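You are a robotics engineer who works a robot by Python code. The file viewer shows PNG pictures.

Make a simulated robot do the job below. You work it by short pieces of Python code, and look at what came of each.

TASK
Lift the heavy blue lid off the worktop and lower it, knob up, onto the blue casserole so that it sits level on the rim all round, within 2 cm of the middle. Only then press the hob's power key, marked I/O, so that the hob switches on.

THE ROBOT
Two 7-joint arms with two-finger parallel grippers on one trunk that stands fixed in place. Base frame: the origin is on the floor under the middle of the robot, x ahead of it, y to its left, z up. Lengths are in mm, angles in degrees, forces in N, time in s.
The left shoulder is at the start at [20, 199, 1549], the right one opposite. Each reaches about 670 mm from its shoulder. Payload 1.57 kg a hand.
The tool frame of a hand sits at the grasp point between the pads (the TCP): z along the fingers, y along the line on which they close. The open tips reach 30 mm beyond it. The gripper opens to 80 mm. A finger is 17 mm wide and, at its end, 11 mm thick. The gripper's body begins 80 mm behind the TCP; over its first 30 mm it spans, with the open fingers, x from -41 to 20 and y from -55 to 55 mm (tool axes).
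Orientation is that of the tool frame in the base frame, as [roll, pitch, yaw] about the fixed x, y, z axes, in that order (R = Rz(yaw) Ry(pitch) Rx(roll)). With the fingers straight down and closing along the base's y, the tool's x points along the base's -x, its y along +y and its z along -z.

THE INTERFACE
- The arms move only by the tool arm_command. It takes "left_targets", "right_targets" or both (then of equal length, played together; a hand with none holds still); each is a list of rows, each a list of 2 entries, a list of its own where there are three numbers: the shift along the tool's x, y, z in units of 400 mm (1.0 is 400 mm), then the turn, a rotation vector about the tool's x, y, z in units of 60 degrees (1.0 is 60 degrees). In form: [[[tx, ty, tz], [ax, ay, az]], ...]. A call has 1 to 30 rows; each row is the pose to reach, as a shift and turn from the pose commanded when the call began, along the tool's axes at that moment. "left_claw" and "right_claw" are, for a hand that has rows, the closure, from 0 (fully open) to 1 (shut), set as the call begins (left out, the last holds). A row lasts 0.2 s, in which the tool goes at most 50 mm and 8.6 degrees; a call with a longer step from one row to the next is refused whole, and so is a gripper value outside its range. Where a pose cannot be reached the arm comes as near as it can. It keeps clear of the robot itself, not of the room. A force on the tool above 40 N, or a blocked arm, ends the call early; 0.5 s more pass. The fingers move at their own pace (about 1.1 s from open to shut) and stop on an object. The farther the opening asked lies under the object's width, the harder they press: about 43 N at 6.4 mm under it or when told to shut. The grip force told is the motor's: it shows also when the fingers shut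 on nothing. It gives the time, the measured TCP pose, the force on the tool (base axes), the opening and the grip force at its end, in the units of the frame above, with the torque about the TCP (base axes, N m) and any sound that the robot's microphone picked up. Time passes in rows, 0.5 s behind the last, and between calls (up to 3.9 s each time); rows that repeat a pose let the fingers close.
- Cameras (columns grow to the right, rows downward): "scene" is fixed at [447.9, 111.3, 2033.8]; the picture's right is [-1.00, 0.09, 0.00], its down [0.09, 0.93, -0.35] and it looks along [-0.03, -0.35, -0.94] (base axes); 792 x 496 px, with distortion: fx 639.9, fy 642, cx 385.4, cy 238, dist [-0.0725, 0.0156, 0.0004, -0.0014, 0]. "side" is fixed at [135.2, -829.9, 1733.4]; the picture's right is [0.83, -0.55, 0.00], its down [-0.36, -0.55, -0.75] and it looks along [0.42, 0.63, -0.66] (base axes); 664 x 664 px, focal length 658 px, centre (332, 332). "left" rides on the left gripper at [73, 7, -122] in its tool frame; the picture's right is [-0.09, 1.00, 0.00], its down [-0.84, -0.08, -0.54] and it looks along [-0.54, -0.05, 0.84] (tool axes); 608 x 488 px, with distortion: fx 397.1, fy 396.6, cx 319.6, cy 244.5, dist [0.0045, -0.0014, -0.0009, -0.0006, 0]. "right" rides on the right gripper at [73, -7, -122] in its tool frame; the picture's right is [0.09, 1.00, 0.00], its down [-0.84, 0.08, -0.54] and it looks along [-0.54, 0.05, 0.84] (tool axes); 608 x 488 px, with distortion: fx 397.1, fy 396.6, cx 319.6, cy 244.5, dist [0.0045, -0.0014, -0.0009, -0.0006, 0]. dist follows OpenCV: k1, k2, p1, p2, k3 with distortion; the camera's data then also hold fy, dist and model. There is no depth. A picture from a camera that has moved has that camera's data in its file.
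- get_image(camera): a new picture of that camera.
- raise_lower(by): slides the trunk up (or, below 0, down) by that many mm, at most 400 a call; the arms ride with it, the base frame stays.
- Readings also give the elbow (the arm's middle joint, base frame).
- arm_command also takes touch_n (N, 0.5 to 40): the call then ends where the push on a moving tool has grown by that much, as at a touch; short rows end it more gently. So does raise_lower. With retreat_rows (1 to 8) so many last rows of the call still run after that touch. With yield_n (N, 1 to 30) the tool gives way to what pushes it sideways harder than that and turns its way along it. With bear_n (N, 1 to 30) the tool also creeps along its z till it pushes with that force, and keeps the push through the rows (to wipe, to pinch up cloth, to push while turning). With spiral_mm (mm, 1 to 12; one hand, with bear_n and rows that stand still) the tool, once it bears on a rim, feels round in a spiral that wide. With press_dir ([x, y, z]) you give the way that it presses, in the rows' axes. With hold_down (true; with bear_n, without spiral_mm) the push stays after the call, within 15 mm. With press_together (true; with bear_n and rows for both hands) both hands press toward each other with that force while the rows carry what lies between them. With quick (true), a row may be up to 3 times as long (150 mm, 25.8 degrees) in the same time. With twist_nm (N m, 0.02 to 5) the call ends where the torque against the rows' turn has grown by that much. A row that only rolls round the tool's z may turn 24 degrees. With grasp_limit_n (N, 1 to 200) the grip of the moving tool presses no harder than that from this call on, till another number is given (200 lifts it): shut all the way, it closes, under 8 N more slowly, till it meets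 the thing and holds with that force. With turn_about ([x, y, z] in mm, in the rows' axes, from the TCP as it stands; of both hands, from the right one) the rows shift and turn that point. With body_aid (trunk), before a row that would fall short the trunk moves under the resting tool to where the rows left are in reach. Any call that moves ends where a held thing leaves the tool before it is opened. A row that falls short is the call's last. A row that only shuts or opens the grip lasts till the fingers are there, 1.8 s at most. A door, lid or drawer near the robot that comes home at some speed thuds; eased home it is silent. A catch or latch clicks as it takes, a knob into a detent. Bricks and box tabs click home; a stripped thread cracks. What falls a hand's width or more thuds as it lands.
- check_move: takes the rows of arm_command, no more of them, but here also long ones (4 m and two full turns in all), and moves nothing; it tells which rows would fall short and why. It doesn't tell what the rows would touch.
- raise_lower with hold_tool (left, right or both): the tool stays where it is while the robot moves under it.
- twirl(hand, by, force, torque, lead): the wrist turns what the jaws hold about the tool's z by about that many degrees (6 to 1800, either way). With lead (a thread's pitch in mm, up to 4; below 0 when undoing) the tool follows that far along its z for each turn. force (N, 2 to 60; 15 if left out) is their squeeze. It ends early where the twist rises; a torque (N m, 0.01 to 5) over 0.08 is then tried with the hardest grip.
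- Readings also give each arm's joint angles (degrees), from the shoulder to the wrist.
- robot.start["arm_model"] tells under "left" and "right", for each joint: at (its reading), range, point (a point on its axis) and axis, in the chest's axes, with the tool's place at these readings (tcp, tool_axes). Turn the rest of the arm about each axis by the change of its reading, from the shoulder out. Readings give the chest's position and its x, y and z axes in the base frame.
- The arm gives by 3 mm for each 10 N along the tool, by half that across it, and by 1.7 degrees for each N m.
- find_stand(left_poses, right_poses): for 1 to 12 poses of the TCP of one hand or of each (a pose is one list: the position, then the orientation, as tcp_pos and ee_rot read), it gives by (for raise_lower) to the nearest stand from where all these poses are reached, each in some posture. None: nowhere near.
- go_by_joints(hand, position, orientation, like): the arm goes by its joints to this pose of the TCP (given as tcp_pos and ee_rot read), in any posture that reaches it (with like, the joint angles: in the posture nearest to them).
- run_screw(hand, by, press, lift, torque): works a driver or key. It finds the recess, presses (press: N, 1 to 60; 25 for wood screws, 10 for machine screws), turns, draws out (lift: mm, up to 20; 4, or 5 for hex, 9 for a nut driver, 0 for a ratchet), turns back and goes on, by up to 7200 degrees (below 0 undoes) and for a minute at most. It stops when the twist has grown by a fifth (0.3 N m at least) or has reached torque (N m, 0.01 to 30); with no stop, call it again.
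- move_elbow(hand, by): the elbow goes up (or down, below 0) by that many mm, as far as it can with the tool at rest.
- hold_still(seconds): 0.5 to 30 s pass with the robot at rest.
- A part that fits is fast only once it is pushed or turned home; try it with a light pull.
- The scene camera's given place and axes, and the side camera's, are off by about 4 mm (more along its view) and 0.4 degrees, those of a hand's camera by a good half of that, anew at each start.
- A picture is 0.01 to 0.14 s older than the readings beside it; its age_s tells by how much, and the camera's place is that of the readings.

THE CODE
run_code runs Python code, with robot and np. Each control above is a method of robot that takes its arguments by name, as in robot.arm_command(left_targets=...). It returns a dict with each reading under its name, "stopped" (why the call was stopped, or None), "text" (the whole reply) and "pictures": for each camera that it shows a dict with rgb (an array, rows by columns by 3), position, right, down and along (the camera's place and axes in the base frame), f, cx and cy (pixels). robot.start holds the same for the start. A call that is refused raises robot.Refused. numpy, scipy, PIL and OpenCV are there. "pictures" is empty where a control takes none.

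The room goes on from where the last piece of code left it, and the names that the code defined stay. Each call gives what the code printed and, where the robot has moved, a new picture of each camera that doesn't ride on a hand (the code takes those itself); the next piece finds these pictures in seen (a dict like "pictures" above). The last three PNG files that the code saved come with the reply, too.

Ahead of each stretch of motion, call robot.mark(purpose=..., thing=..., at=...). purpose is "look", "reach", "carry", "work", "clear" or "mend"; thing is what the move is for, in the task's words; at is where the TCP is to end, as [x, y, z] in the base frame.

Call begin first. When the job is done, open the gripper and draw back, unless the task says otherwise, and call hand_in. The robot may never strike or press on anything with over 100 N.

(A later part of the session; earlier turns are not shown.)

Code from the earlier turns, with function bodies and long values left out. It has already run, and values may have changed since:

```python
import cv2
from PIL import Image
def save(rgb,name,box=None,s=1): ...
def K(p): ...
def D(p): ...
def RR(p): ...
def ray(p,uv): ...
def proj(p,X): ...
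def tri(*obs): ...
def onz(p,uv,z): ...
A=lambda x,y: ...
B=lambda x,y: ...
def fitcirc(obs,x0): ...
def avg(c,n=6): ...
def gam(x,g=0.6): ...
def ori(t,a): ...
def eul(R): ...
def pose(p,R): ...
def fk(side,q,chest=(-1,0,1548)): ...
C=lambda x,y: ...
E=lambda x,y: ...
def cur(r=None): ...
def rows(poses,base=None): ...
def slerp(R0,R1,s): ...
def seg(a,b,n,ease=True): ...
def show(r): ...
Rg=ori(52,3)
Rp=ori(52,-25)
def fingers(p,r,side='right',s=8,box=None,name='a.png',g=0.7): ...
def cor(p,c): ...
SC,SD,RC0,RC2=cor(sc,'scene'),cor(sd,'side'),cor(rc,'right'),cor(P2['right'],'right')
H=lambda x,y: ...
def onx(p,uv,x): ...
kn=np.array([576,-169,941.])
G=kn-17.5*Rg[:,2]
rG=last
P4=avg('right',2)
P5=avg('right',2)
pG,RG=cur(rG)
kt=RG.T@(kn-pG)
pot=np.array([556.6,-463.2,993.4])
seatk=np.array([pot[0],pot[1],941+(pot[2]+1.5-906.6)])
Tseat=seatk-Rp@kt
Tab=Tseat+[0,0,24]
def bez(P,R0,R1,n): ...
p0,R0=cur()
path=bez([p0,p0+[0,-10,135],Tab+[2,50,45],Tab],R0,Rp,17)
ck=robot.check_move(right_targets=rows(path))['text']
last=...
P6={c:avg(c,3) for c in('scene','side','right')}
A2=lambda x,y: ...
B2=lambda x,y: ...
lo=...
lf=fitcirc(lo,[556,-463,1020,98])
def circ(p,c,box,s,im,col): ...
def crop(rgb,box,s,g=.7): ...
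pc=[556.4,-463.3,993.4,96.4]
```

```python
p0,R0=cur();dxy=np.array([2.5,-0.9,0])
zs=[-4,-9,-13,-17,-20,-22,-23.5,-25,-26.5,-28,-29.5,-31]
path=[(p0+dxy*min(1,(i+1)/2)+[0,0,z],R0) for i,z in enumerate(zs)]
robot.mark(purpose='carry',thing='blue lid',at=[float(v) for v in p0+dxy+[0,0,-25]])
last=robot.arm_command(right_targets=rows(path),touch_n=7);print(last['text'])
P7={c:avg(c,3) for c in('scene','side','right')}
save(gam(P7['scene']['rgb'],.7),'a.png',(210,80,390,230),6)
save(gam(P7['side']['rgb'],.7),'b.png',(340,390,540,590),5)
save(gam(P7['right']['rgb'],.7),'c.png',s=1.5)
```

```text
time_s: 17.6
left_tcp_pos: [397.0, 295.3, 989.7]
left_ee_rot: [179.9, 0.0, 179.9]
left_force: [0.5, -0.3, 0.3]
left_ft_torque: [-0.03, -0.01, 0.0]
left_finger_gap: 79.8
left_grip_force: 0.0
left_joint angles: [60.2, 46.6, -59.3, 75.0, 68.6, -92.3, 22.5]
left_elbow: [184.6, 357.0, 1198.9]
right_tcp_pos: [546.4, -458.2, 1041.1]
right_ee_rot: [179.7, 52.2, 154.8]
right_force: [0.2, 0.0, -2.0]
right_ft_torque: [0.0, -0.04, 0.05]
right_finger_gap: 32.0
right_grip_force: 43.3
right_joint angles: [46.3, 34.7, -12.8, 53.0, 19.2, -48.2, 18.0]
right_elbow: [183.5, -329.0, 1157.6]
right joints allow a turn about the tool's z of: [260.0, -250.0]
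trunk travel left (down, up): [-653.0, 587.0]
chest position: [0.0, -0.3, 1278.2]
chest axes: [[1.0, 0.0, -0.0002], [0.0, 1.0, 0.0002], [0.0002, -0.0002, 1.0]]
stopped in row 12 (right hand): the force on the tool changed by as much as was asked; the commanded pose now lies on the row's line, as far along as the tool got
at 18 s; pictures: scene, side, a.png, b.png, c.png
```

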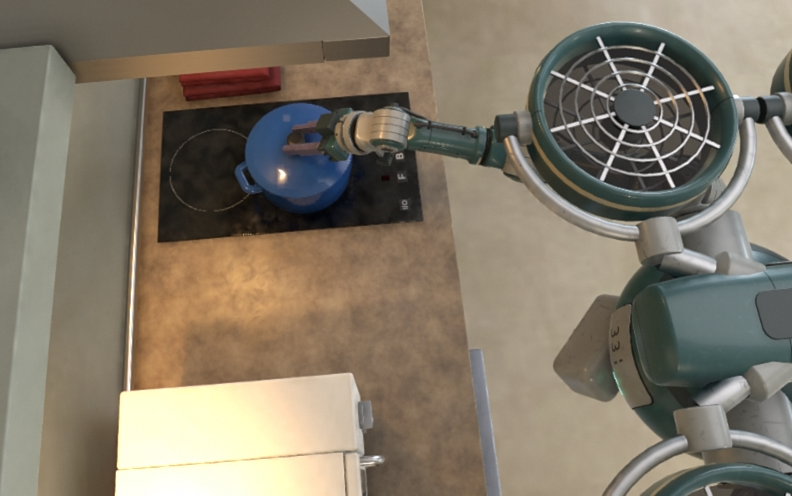

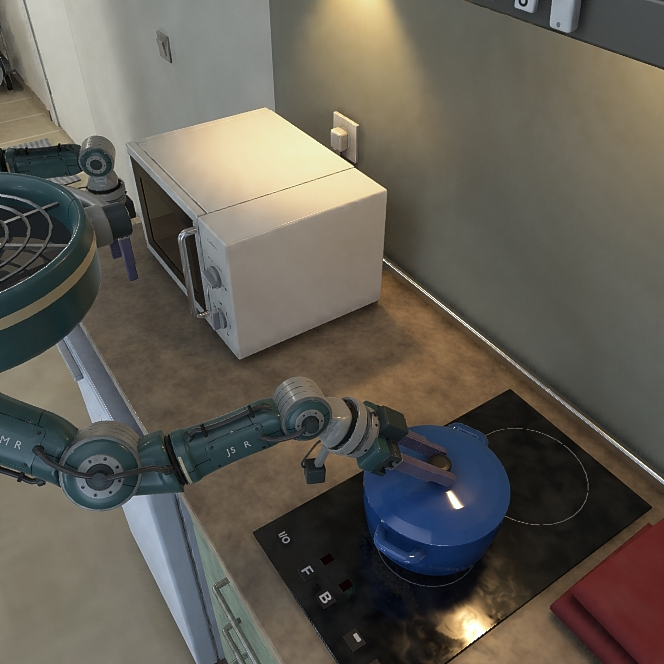

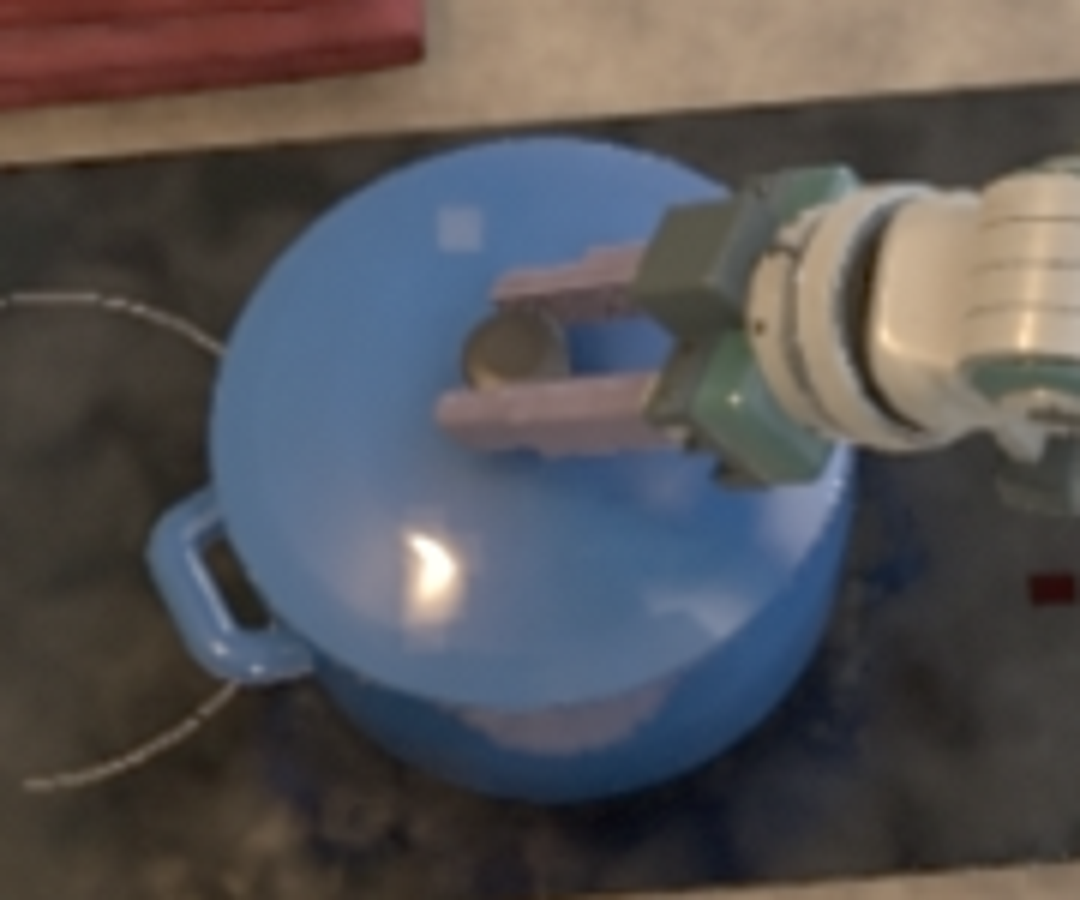

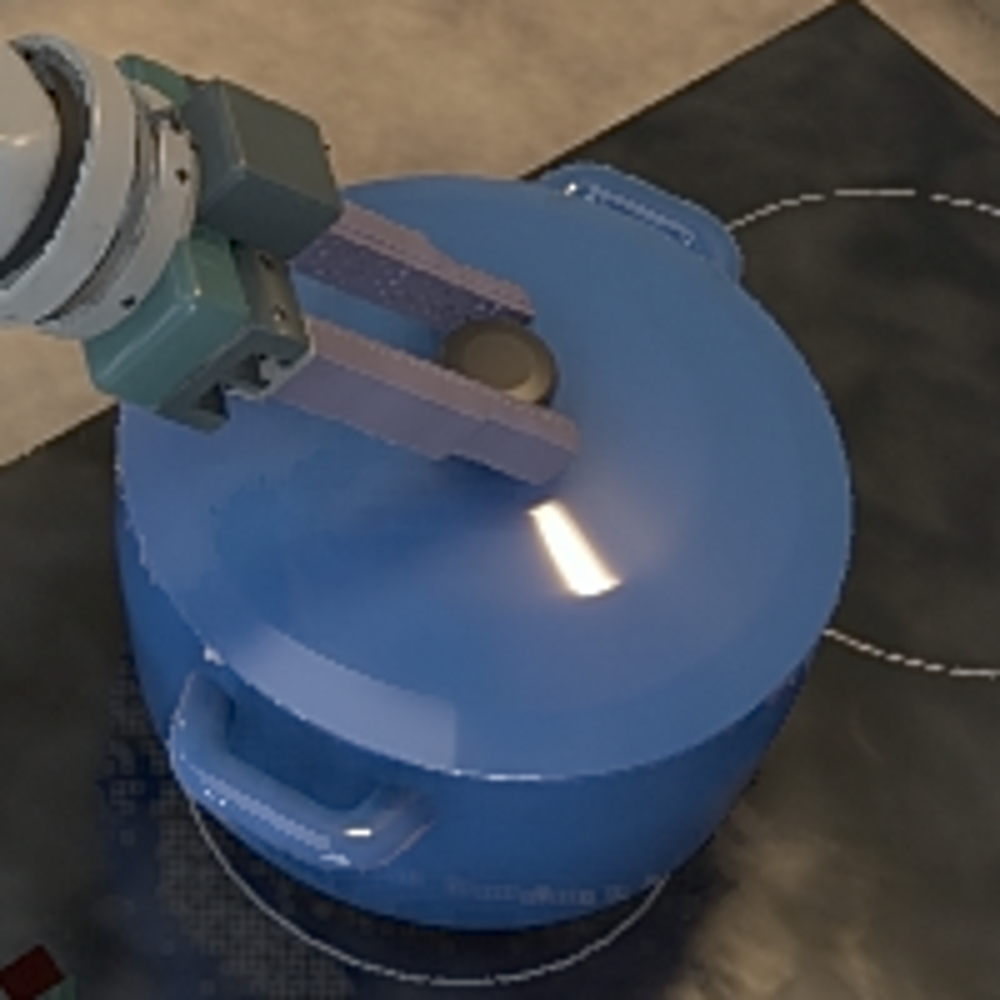

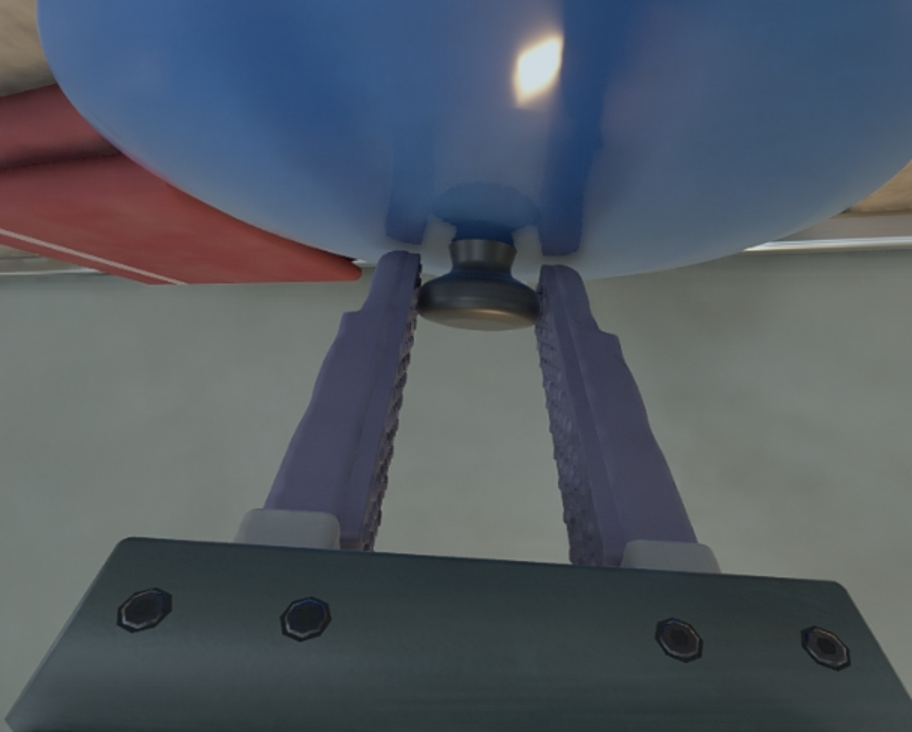

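```python
p0,R0=cur()
back=p0-45*R0[:,2]+[0,0,8]
robot.mark(purpose='clear',thing='blue lid',at=[float(v) for v in back])
last=robot.arm_command(right_targets=[[[0,0,0],[0,0,0]]],right_claw=0.32);show(last)
assert last['right_finger_gap']>45
last=robot.arm_command(right_targets=rows(seg(cur(),(back,R0),4)));show(last)
assert last['stopped'] is None
key=np.array([367.5,-374,904.5]);Rk=ori(15,-15);tip=np.array([6.5,0,30.])
Kp=key-Rk@tip;Kab=Kp+[0,0,25]
p0,R0=cur()
path=bez([p0,p0+[-95,45,15],Kab+[0,0,85],Kab],R0,Rk,12)
for p,R in path:
    k=p+R@[8.5,0,30];print(np.hypot(*(k-pot)[:2]).round(),k[2].round(),end=' | ')
ck=robot.check_move(right_targets=rows(path+[(Kp-[0,0,8],Rk)]))['text'];print(ck)
if 'every row' in ck:
    robot.mark(purpose='reach',thing='power key I/O',at=[float(v) for v in Kab])
    last=robot.arm_command(right_targets=rows(path),right_claw=1.0);print(Kab);show(last)
P8={c:avg(c,3) for c in('scene','side','right')}
save(gam(P8['scene']['rgb'],.7),'a.png',(210,80,470,260),5)
save(gam(P8['side']['rgb'],.7),'b.png',(220,390,540,640),4)
save(gam(P8['right']['rgb'],.7),'c.png',s=2)
print(proj(cor(P8['right'],'right'),key)*2+1)
```

```text
stopped None
  time_s 18.9
  left_tcp_pos [396.1, 294.8, 990.0]
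  left_force [0.6, 0.2, -0.2]
  right_tcp_pos [546.1, -459.3, 1042.6]
  right_ee_rot [179.8, 52.2, 154.8]
  right_force [0.3, 0.1, 0.4]
  right_mean force [0.03, 0.34, -0.32]
  right_ft_torque [0.03, -0.02, 0.0]
  right_finger_gap 53.6
  right_grip_force 0.0
  right_joint angles [46.3, 34.8, -12.7, 52.9, 19.3, -48.1, 17.9]
  right_elbow [182.5, -332.6, 1157.7]
  chest position [0.1, -0.4, 1278.2]
stopped None
  time_s 20.1
  left_tcp_pos [396.2, 294.7, 990.1]
  left_force [0.2, 0.4, 0.3]
  right_tcp_pos [514.2, -442.5, 1076.3]
  right_ee_rot [179.8, 52.1, 154.9]
  right_force [0.1, 0.1, 0.4]
  right_ft_torque [-0.02, -0.01, 0.04]
  right_finger_gap 53.6
  right_grip_force 0.1
  right_joint angles [36.6, 40.0, -9.0, 77.0, 19.7, -62.6, 24.6]
  right_elbow [152.0, -352.2, 1142.1]
  chest position [0.1, -0.4, 1278.2]
35.0 1052.0 | 53.0 1053.0 | 77.0 1052.0 | 105.0 1048.0 | 133.0 1040.0 | 159.0 1026.0 | 179.0 1008.0 | 194.0 987.0 | 204.0 966.0 | 209.0 947.0 | 211.0 934.0 | 211.0 929.0 | every row is in reach
[ 366.06458256 -373.61538106  960.16009858]
stopped None
  time_s 22.9
  left_tcp_pos [396.1, 294.8, 990.1]
  left_force [0.4, 0.4, -0.4]
  right_tcp_pos [365.2, -374.1, 960.6]
  right_ee_rot [179.8, 15.0, 164.8]
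  right_force [0.0, -0.2, 0.4]
  right_ft_torque [0.02, 0.0, 0.0]
  right_finger_gap 0.2
  right_grip_force 33.5
  right_joint angles [17.0, 45.1, -5.9, 93.4, 41.3, -91.1, 21.2]
  right_elbow [95.7, -365.9, 1121.4]
  chest position [0.1, -0.4, 1278.2]
[[645.38978235 289.55742083]]
at 23 s; pictures: scene, side, a.png, b.png, c.png
```

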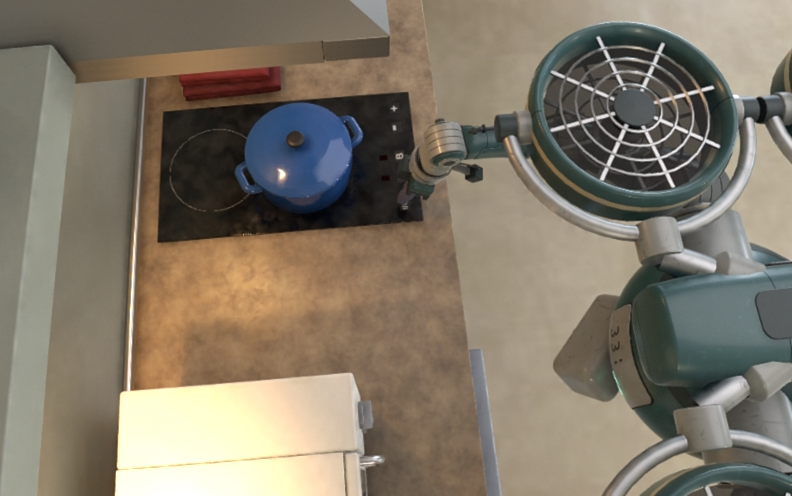

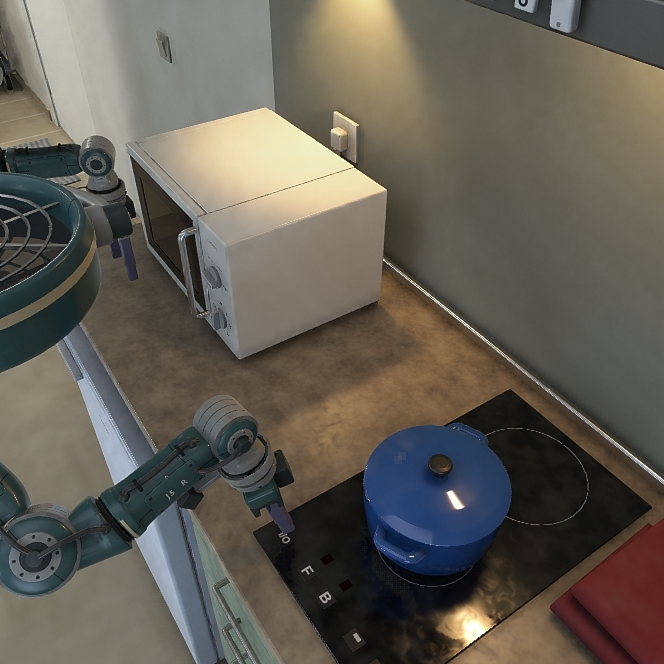

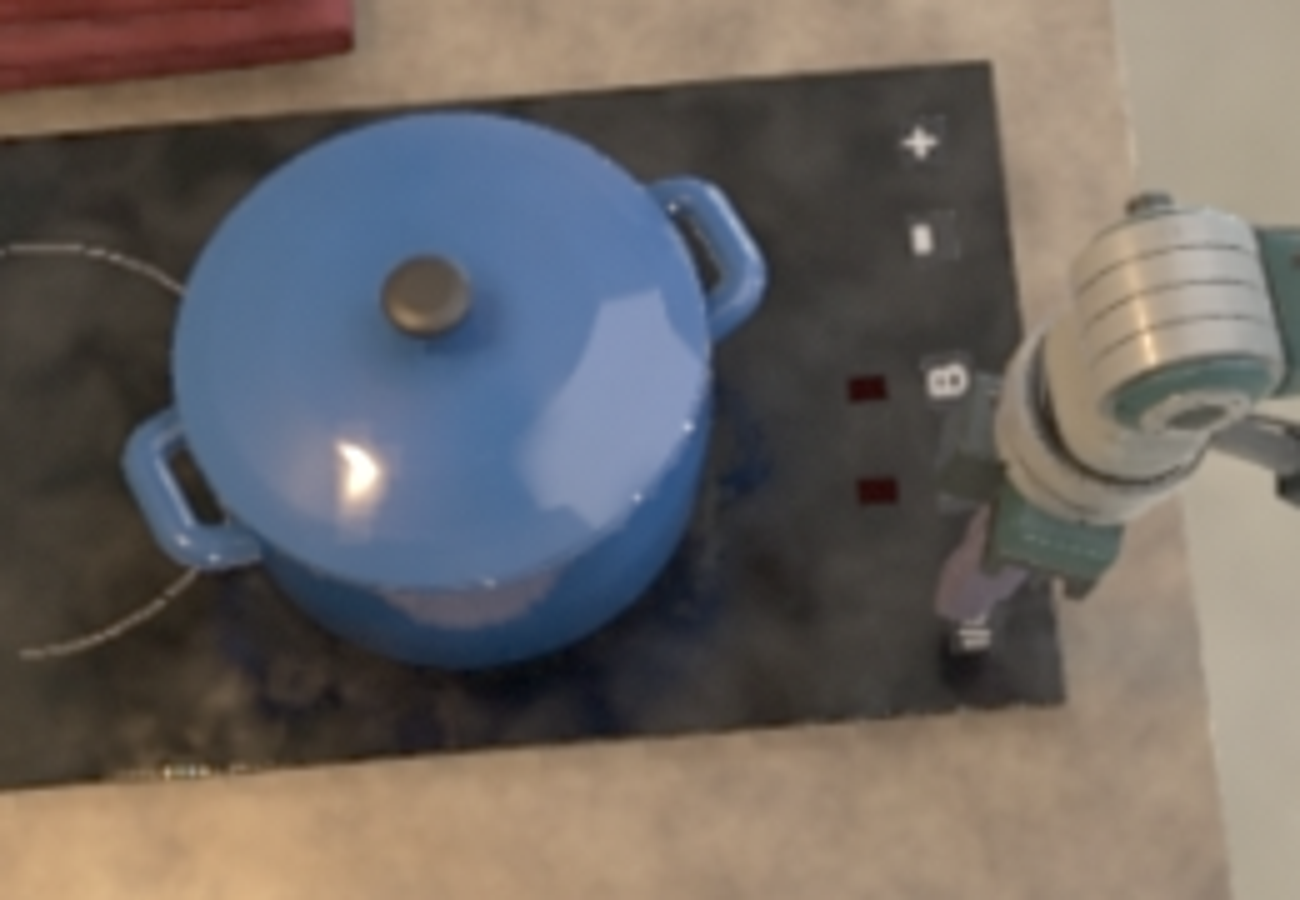

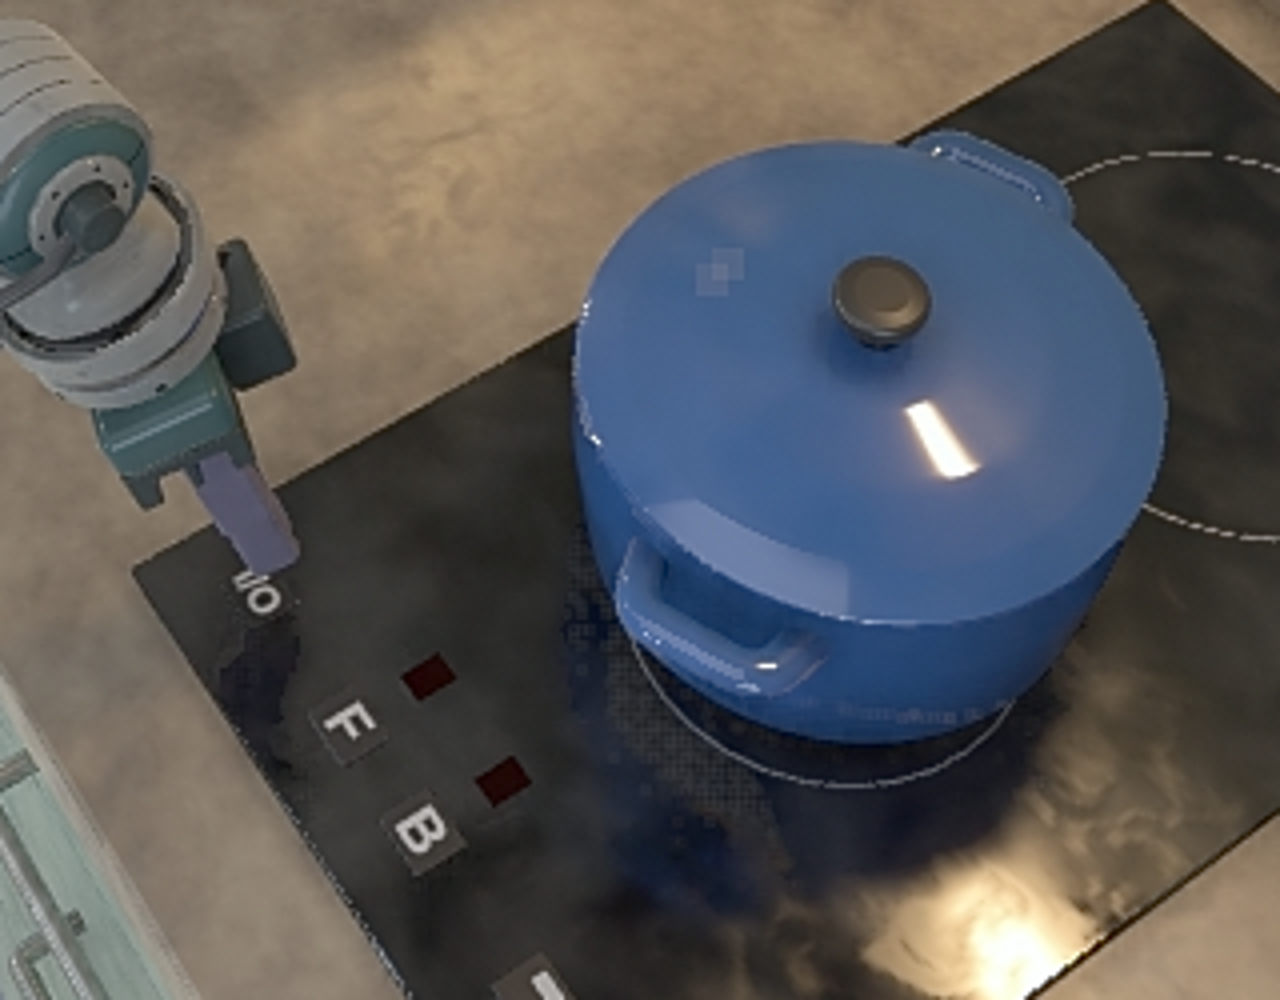

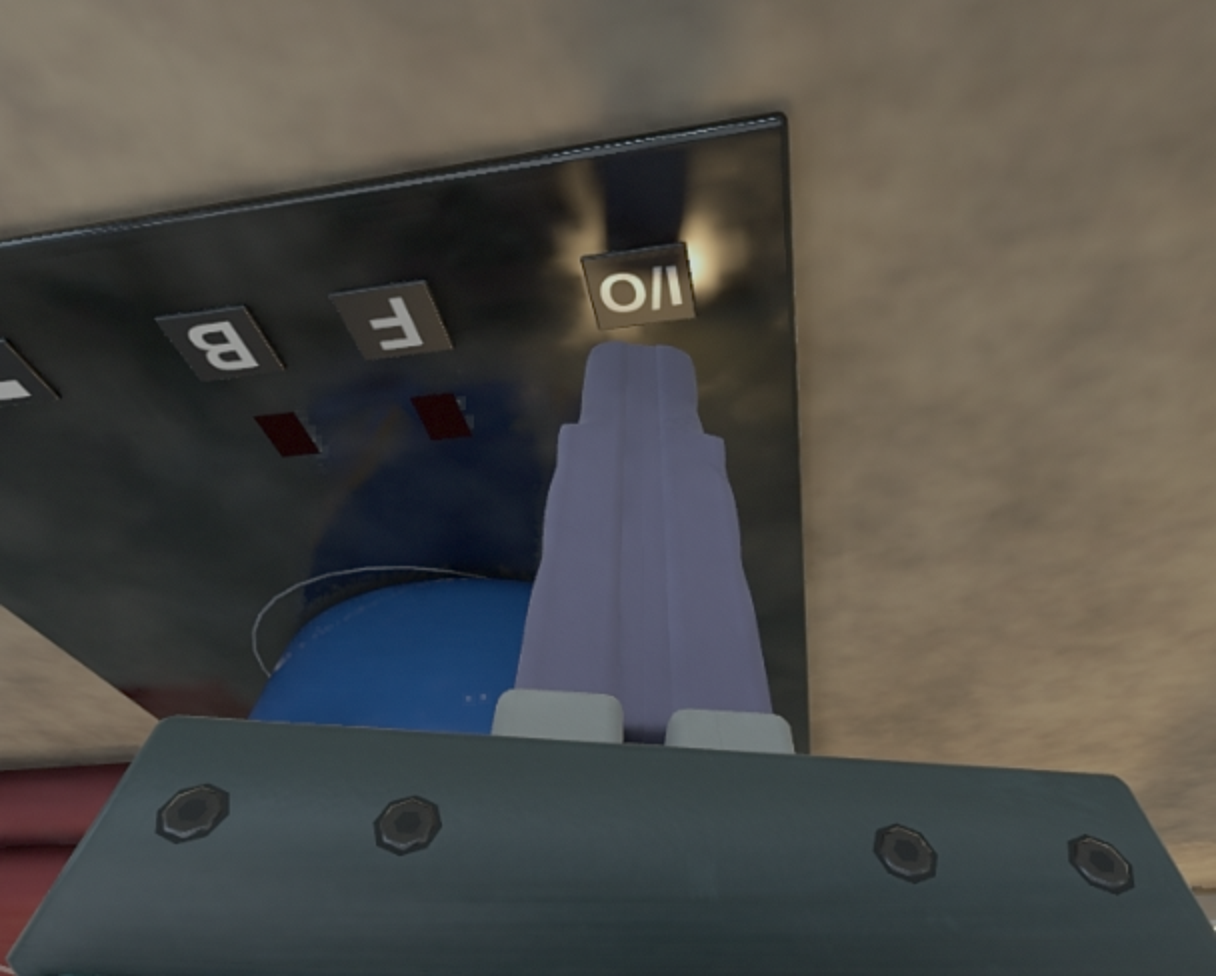

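```python
A3=lambda x,y:(210+x/5-.5,80+y/5-.5)
B3=lambda x,y:(220+x/4-.5,390+y/4-.5)
kk=tri((SC,A3(426,296)),(SD,B3(882,300)));print('knob',kk,'wanted',seatk)
assert np.linalg.norm(kk[0]-seatk)<5
p0,R0=cur();d=np.array([0.3,-0.5,0])
zs=[-5,-10,-15,-19,-22]+list(np.arange(-23.5,-36,-1.1))
path=[(p0+d+[0,0,z],R0) for z in zs]+[(p0+d+[0,0,zs[-1]+u],R0) for u in(6,20,38,50)]
robot.mark(purpose='work',thing='power key I/O',at=[float(v) for v in Kp])
last=robot.arm_command(right_targets=rows(path),touch_n=7,retreat_rows=4);print(last['text'])
P9={c:avg(c,2) for c in('scene','side','right')}
save(gam(P9['side']['rgb'],.7),'b.png',(220,390,540,640),4)
save(gam(P9['right']['rgb'],.7),'c.png',s=2)
```

```text
knob (array([ 558. , -464.8, 1029.7]), [array([-0.4, -0.2]), array([-0.6,  0.2])]) wanted [ 556.6 -463.2 1029.3]
time_s: 26.6
left_tcp_pos: [396.1, 294.8, 990.1]
left_ee_rot: [179.9, 0.0, 179.9]
left_force: [0.7, -0.4, -0.3]
left_ft_torque: [0.03, 0.03, -0.03]
left_finger_gap: 79.8
left_grip_force: 0.2
left_joint angles: [60.2, 46.6, -59.3, 75.0, 68.6, -92.3, 22.5]
left_elbow: [184.6, 357.0, 1198.9]
right_tcp_pos: [367.0, -373.5, 987.2]
right_ee_rot: [-180.0, 15.2, 164.8]
right_force: [0.1, 0.0, -0.1]
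right_ft_torque: [0.0, -0.03, -0.02]
right_finger_gap: 0.2
right_grip_force: 33.0
right_joint angles: [19.5, 46.5, -5.1, 96.1, 43.0, -95.9, 22.4]
right_elbow: [100.2, -370.9, 1130.3]
right joints allow a turn about the tool's z of: [240.0, -210.0]
a touch in row 10; it went on from row 18
trunk travel left (down, up): [-653.0, 587.0]
chest position: [0.1, -0.4, 1278.2]
chest axes: [[1.0, 0.0, 0.0], [0.0, 1.0, 0.0], [0.0, 0.0, 1.0]]
heard: click
at 27 s; pictures: scene, side, b.png, c.png
```

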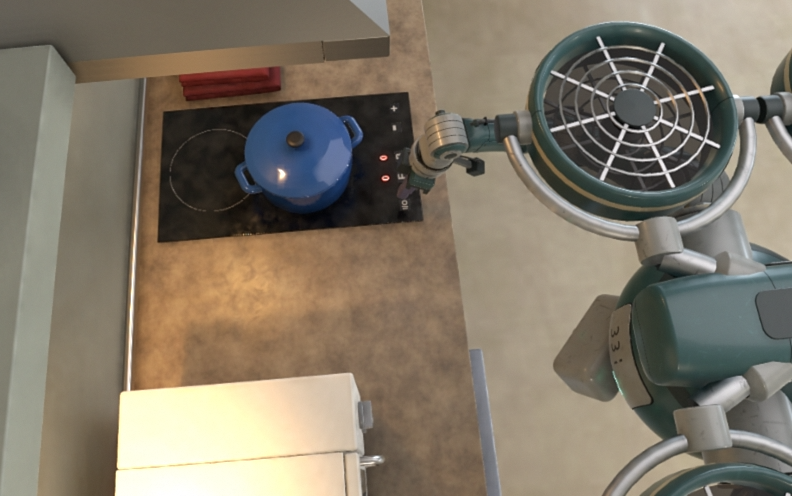

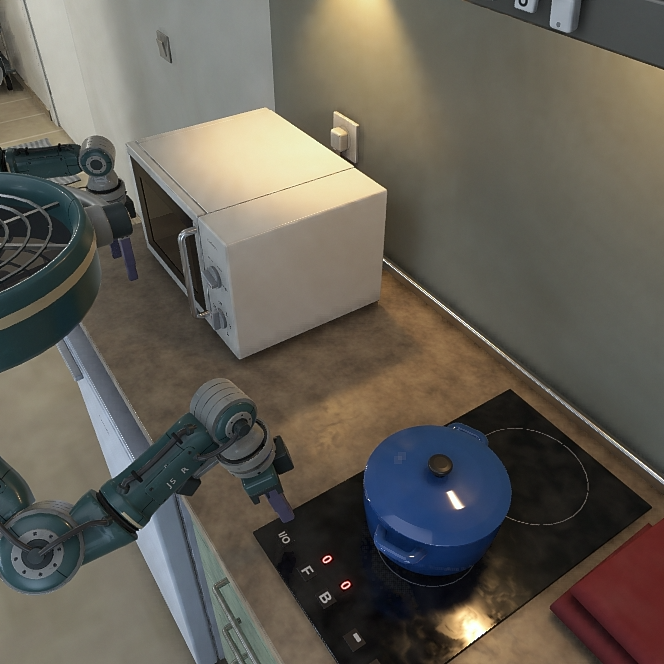

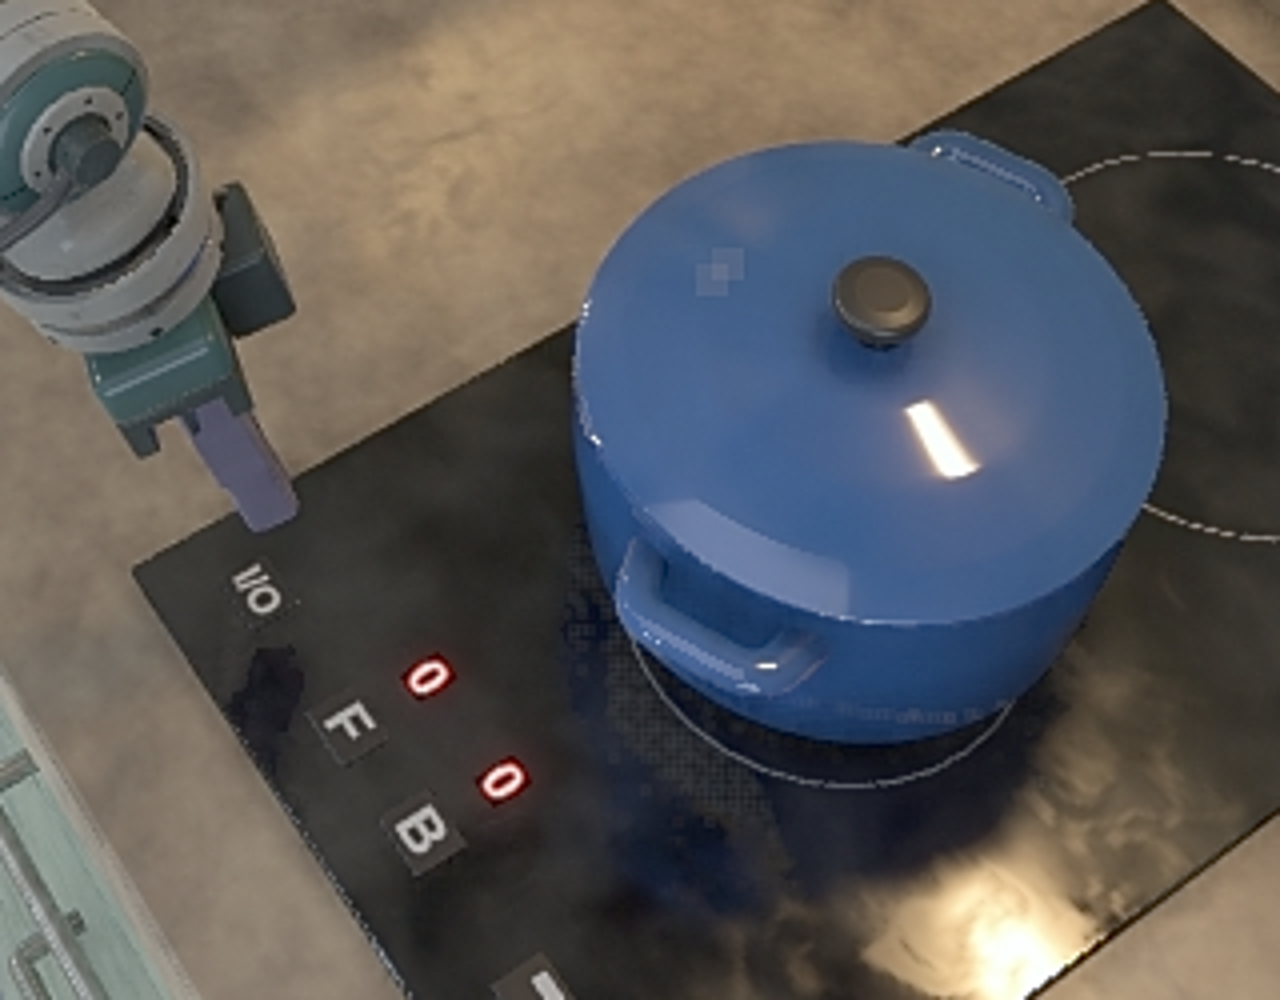

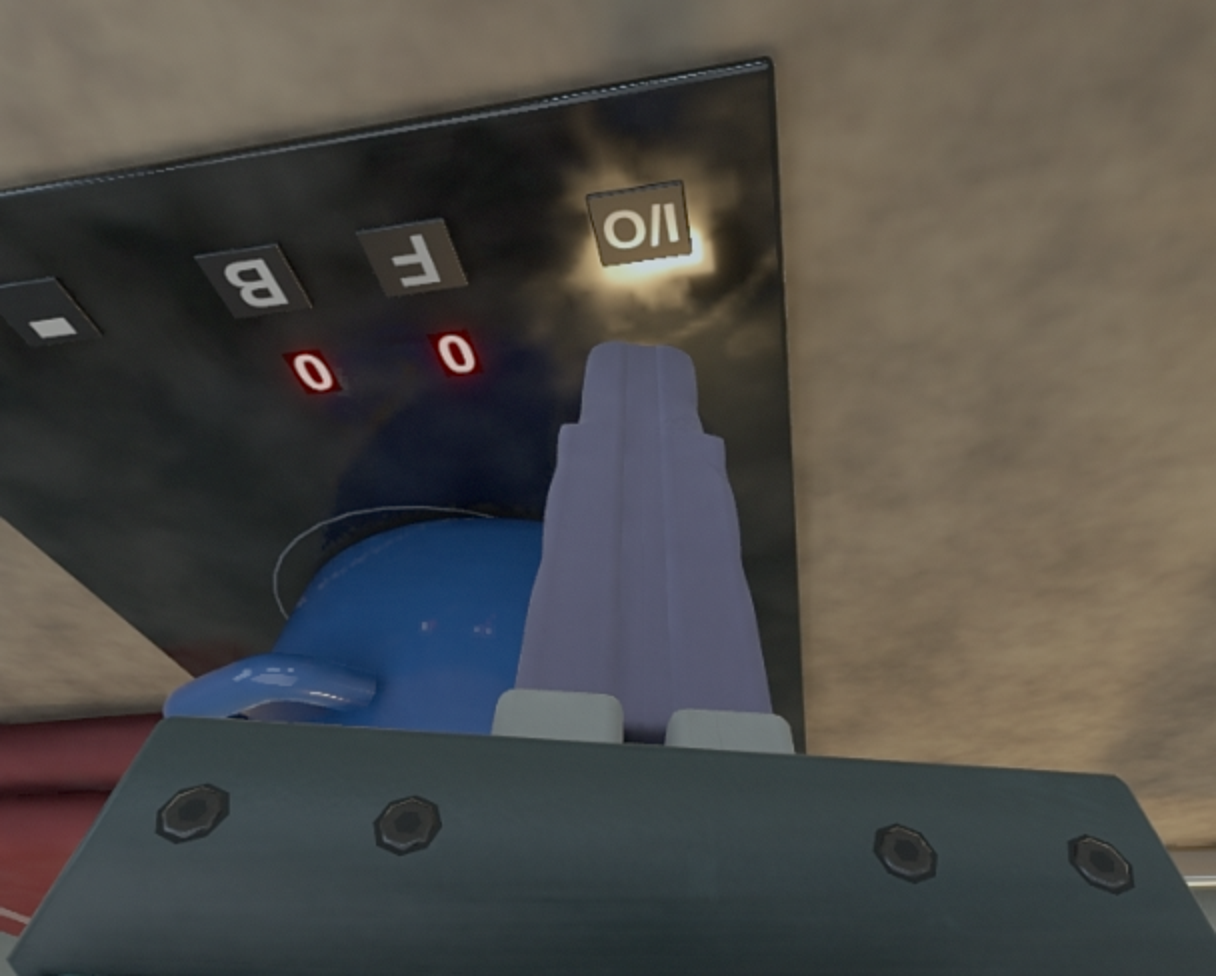

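```python
end=np.array([315,-358,1045.])
path=seg(cur(),(end,ori(22,-15)),6)
ck=robot.check_move(right_targets=rows(path))['text'];print(ck)
if 'every row' in ck:
    robot.mark(purpose='clear',thing='power key I/O',at=[float(v) for v in end])
    last=robot.arm_command(right_targets=rows(path),right_claw=0.0);show(last)
save(gam(avg('right',2)['rgb'],.7),'c.png',s=2)
```

```text
every row is in reach
stopped None
  time_s 28.3
  left_tcp_pos [396.1, 294.7, 990.2]
  left_force [0.6, 0.2, -0.6]
  right_tcp_pos [315.6, -360.5, 1044.6]
  right_ee_rot [-179.8, 21.8, 165.2]
  right_force [0.7, -0.1, -0.4]
  right_ft_torque [-0.05, 0.01, 0.0]
  right_finger_gap 74.9
  right_grip_force 2.5
  right_joint angles [0.2, 55.4, 12.2, 123.9, 51.3, -100.0, 34.3]
  right_elbow [45.9, -399.8, 1149.0]
  chest position [0.1, -0.4, 1277.9]
at 28 s; pictures: scene, side, c.png
```

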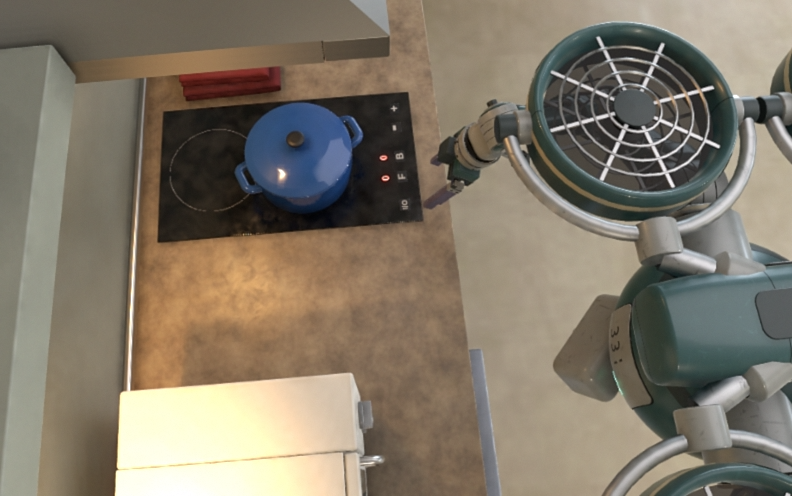

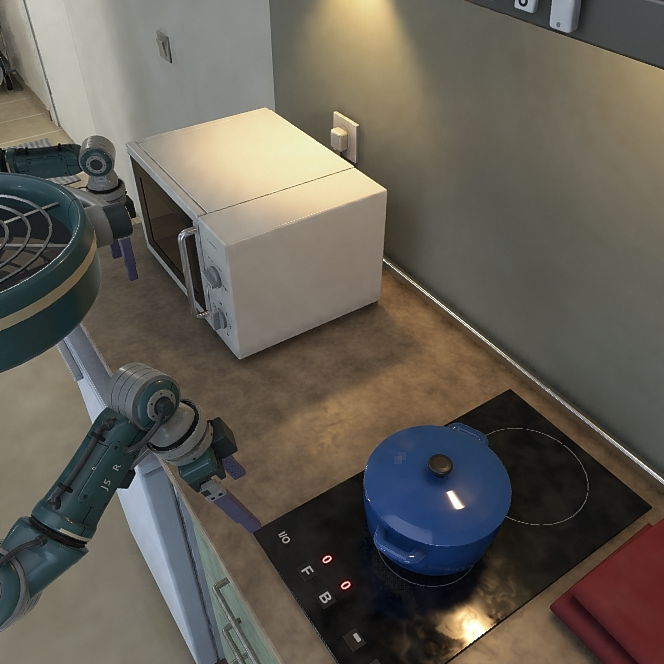

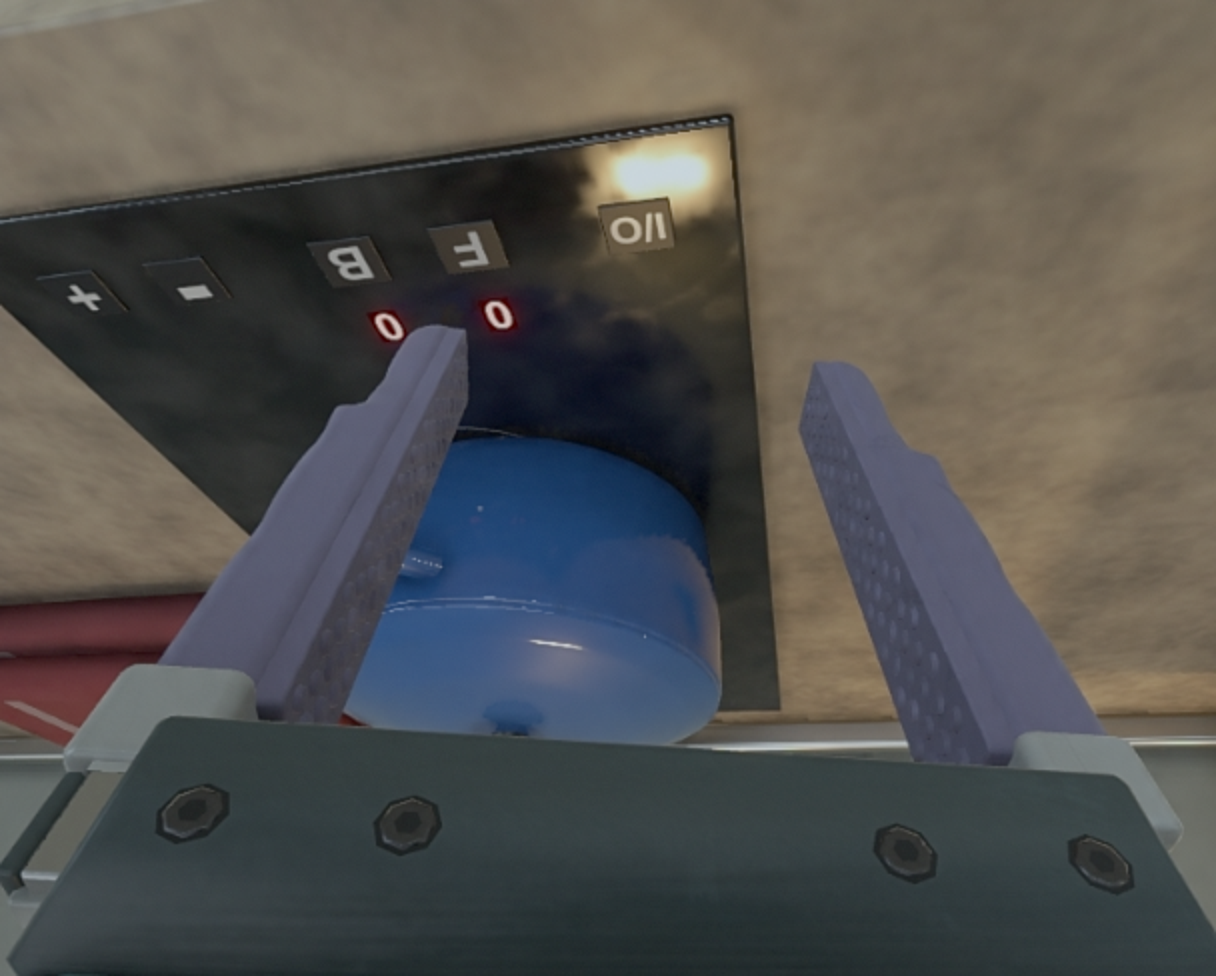

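Request:
hand_in()

```text
Handed in.
```

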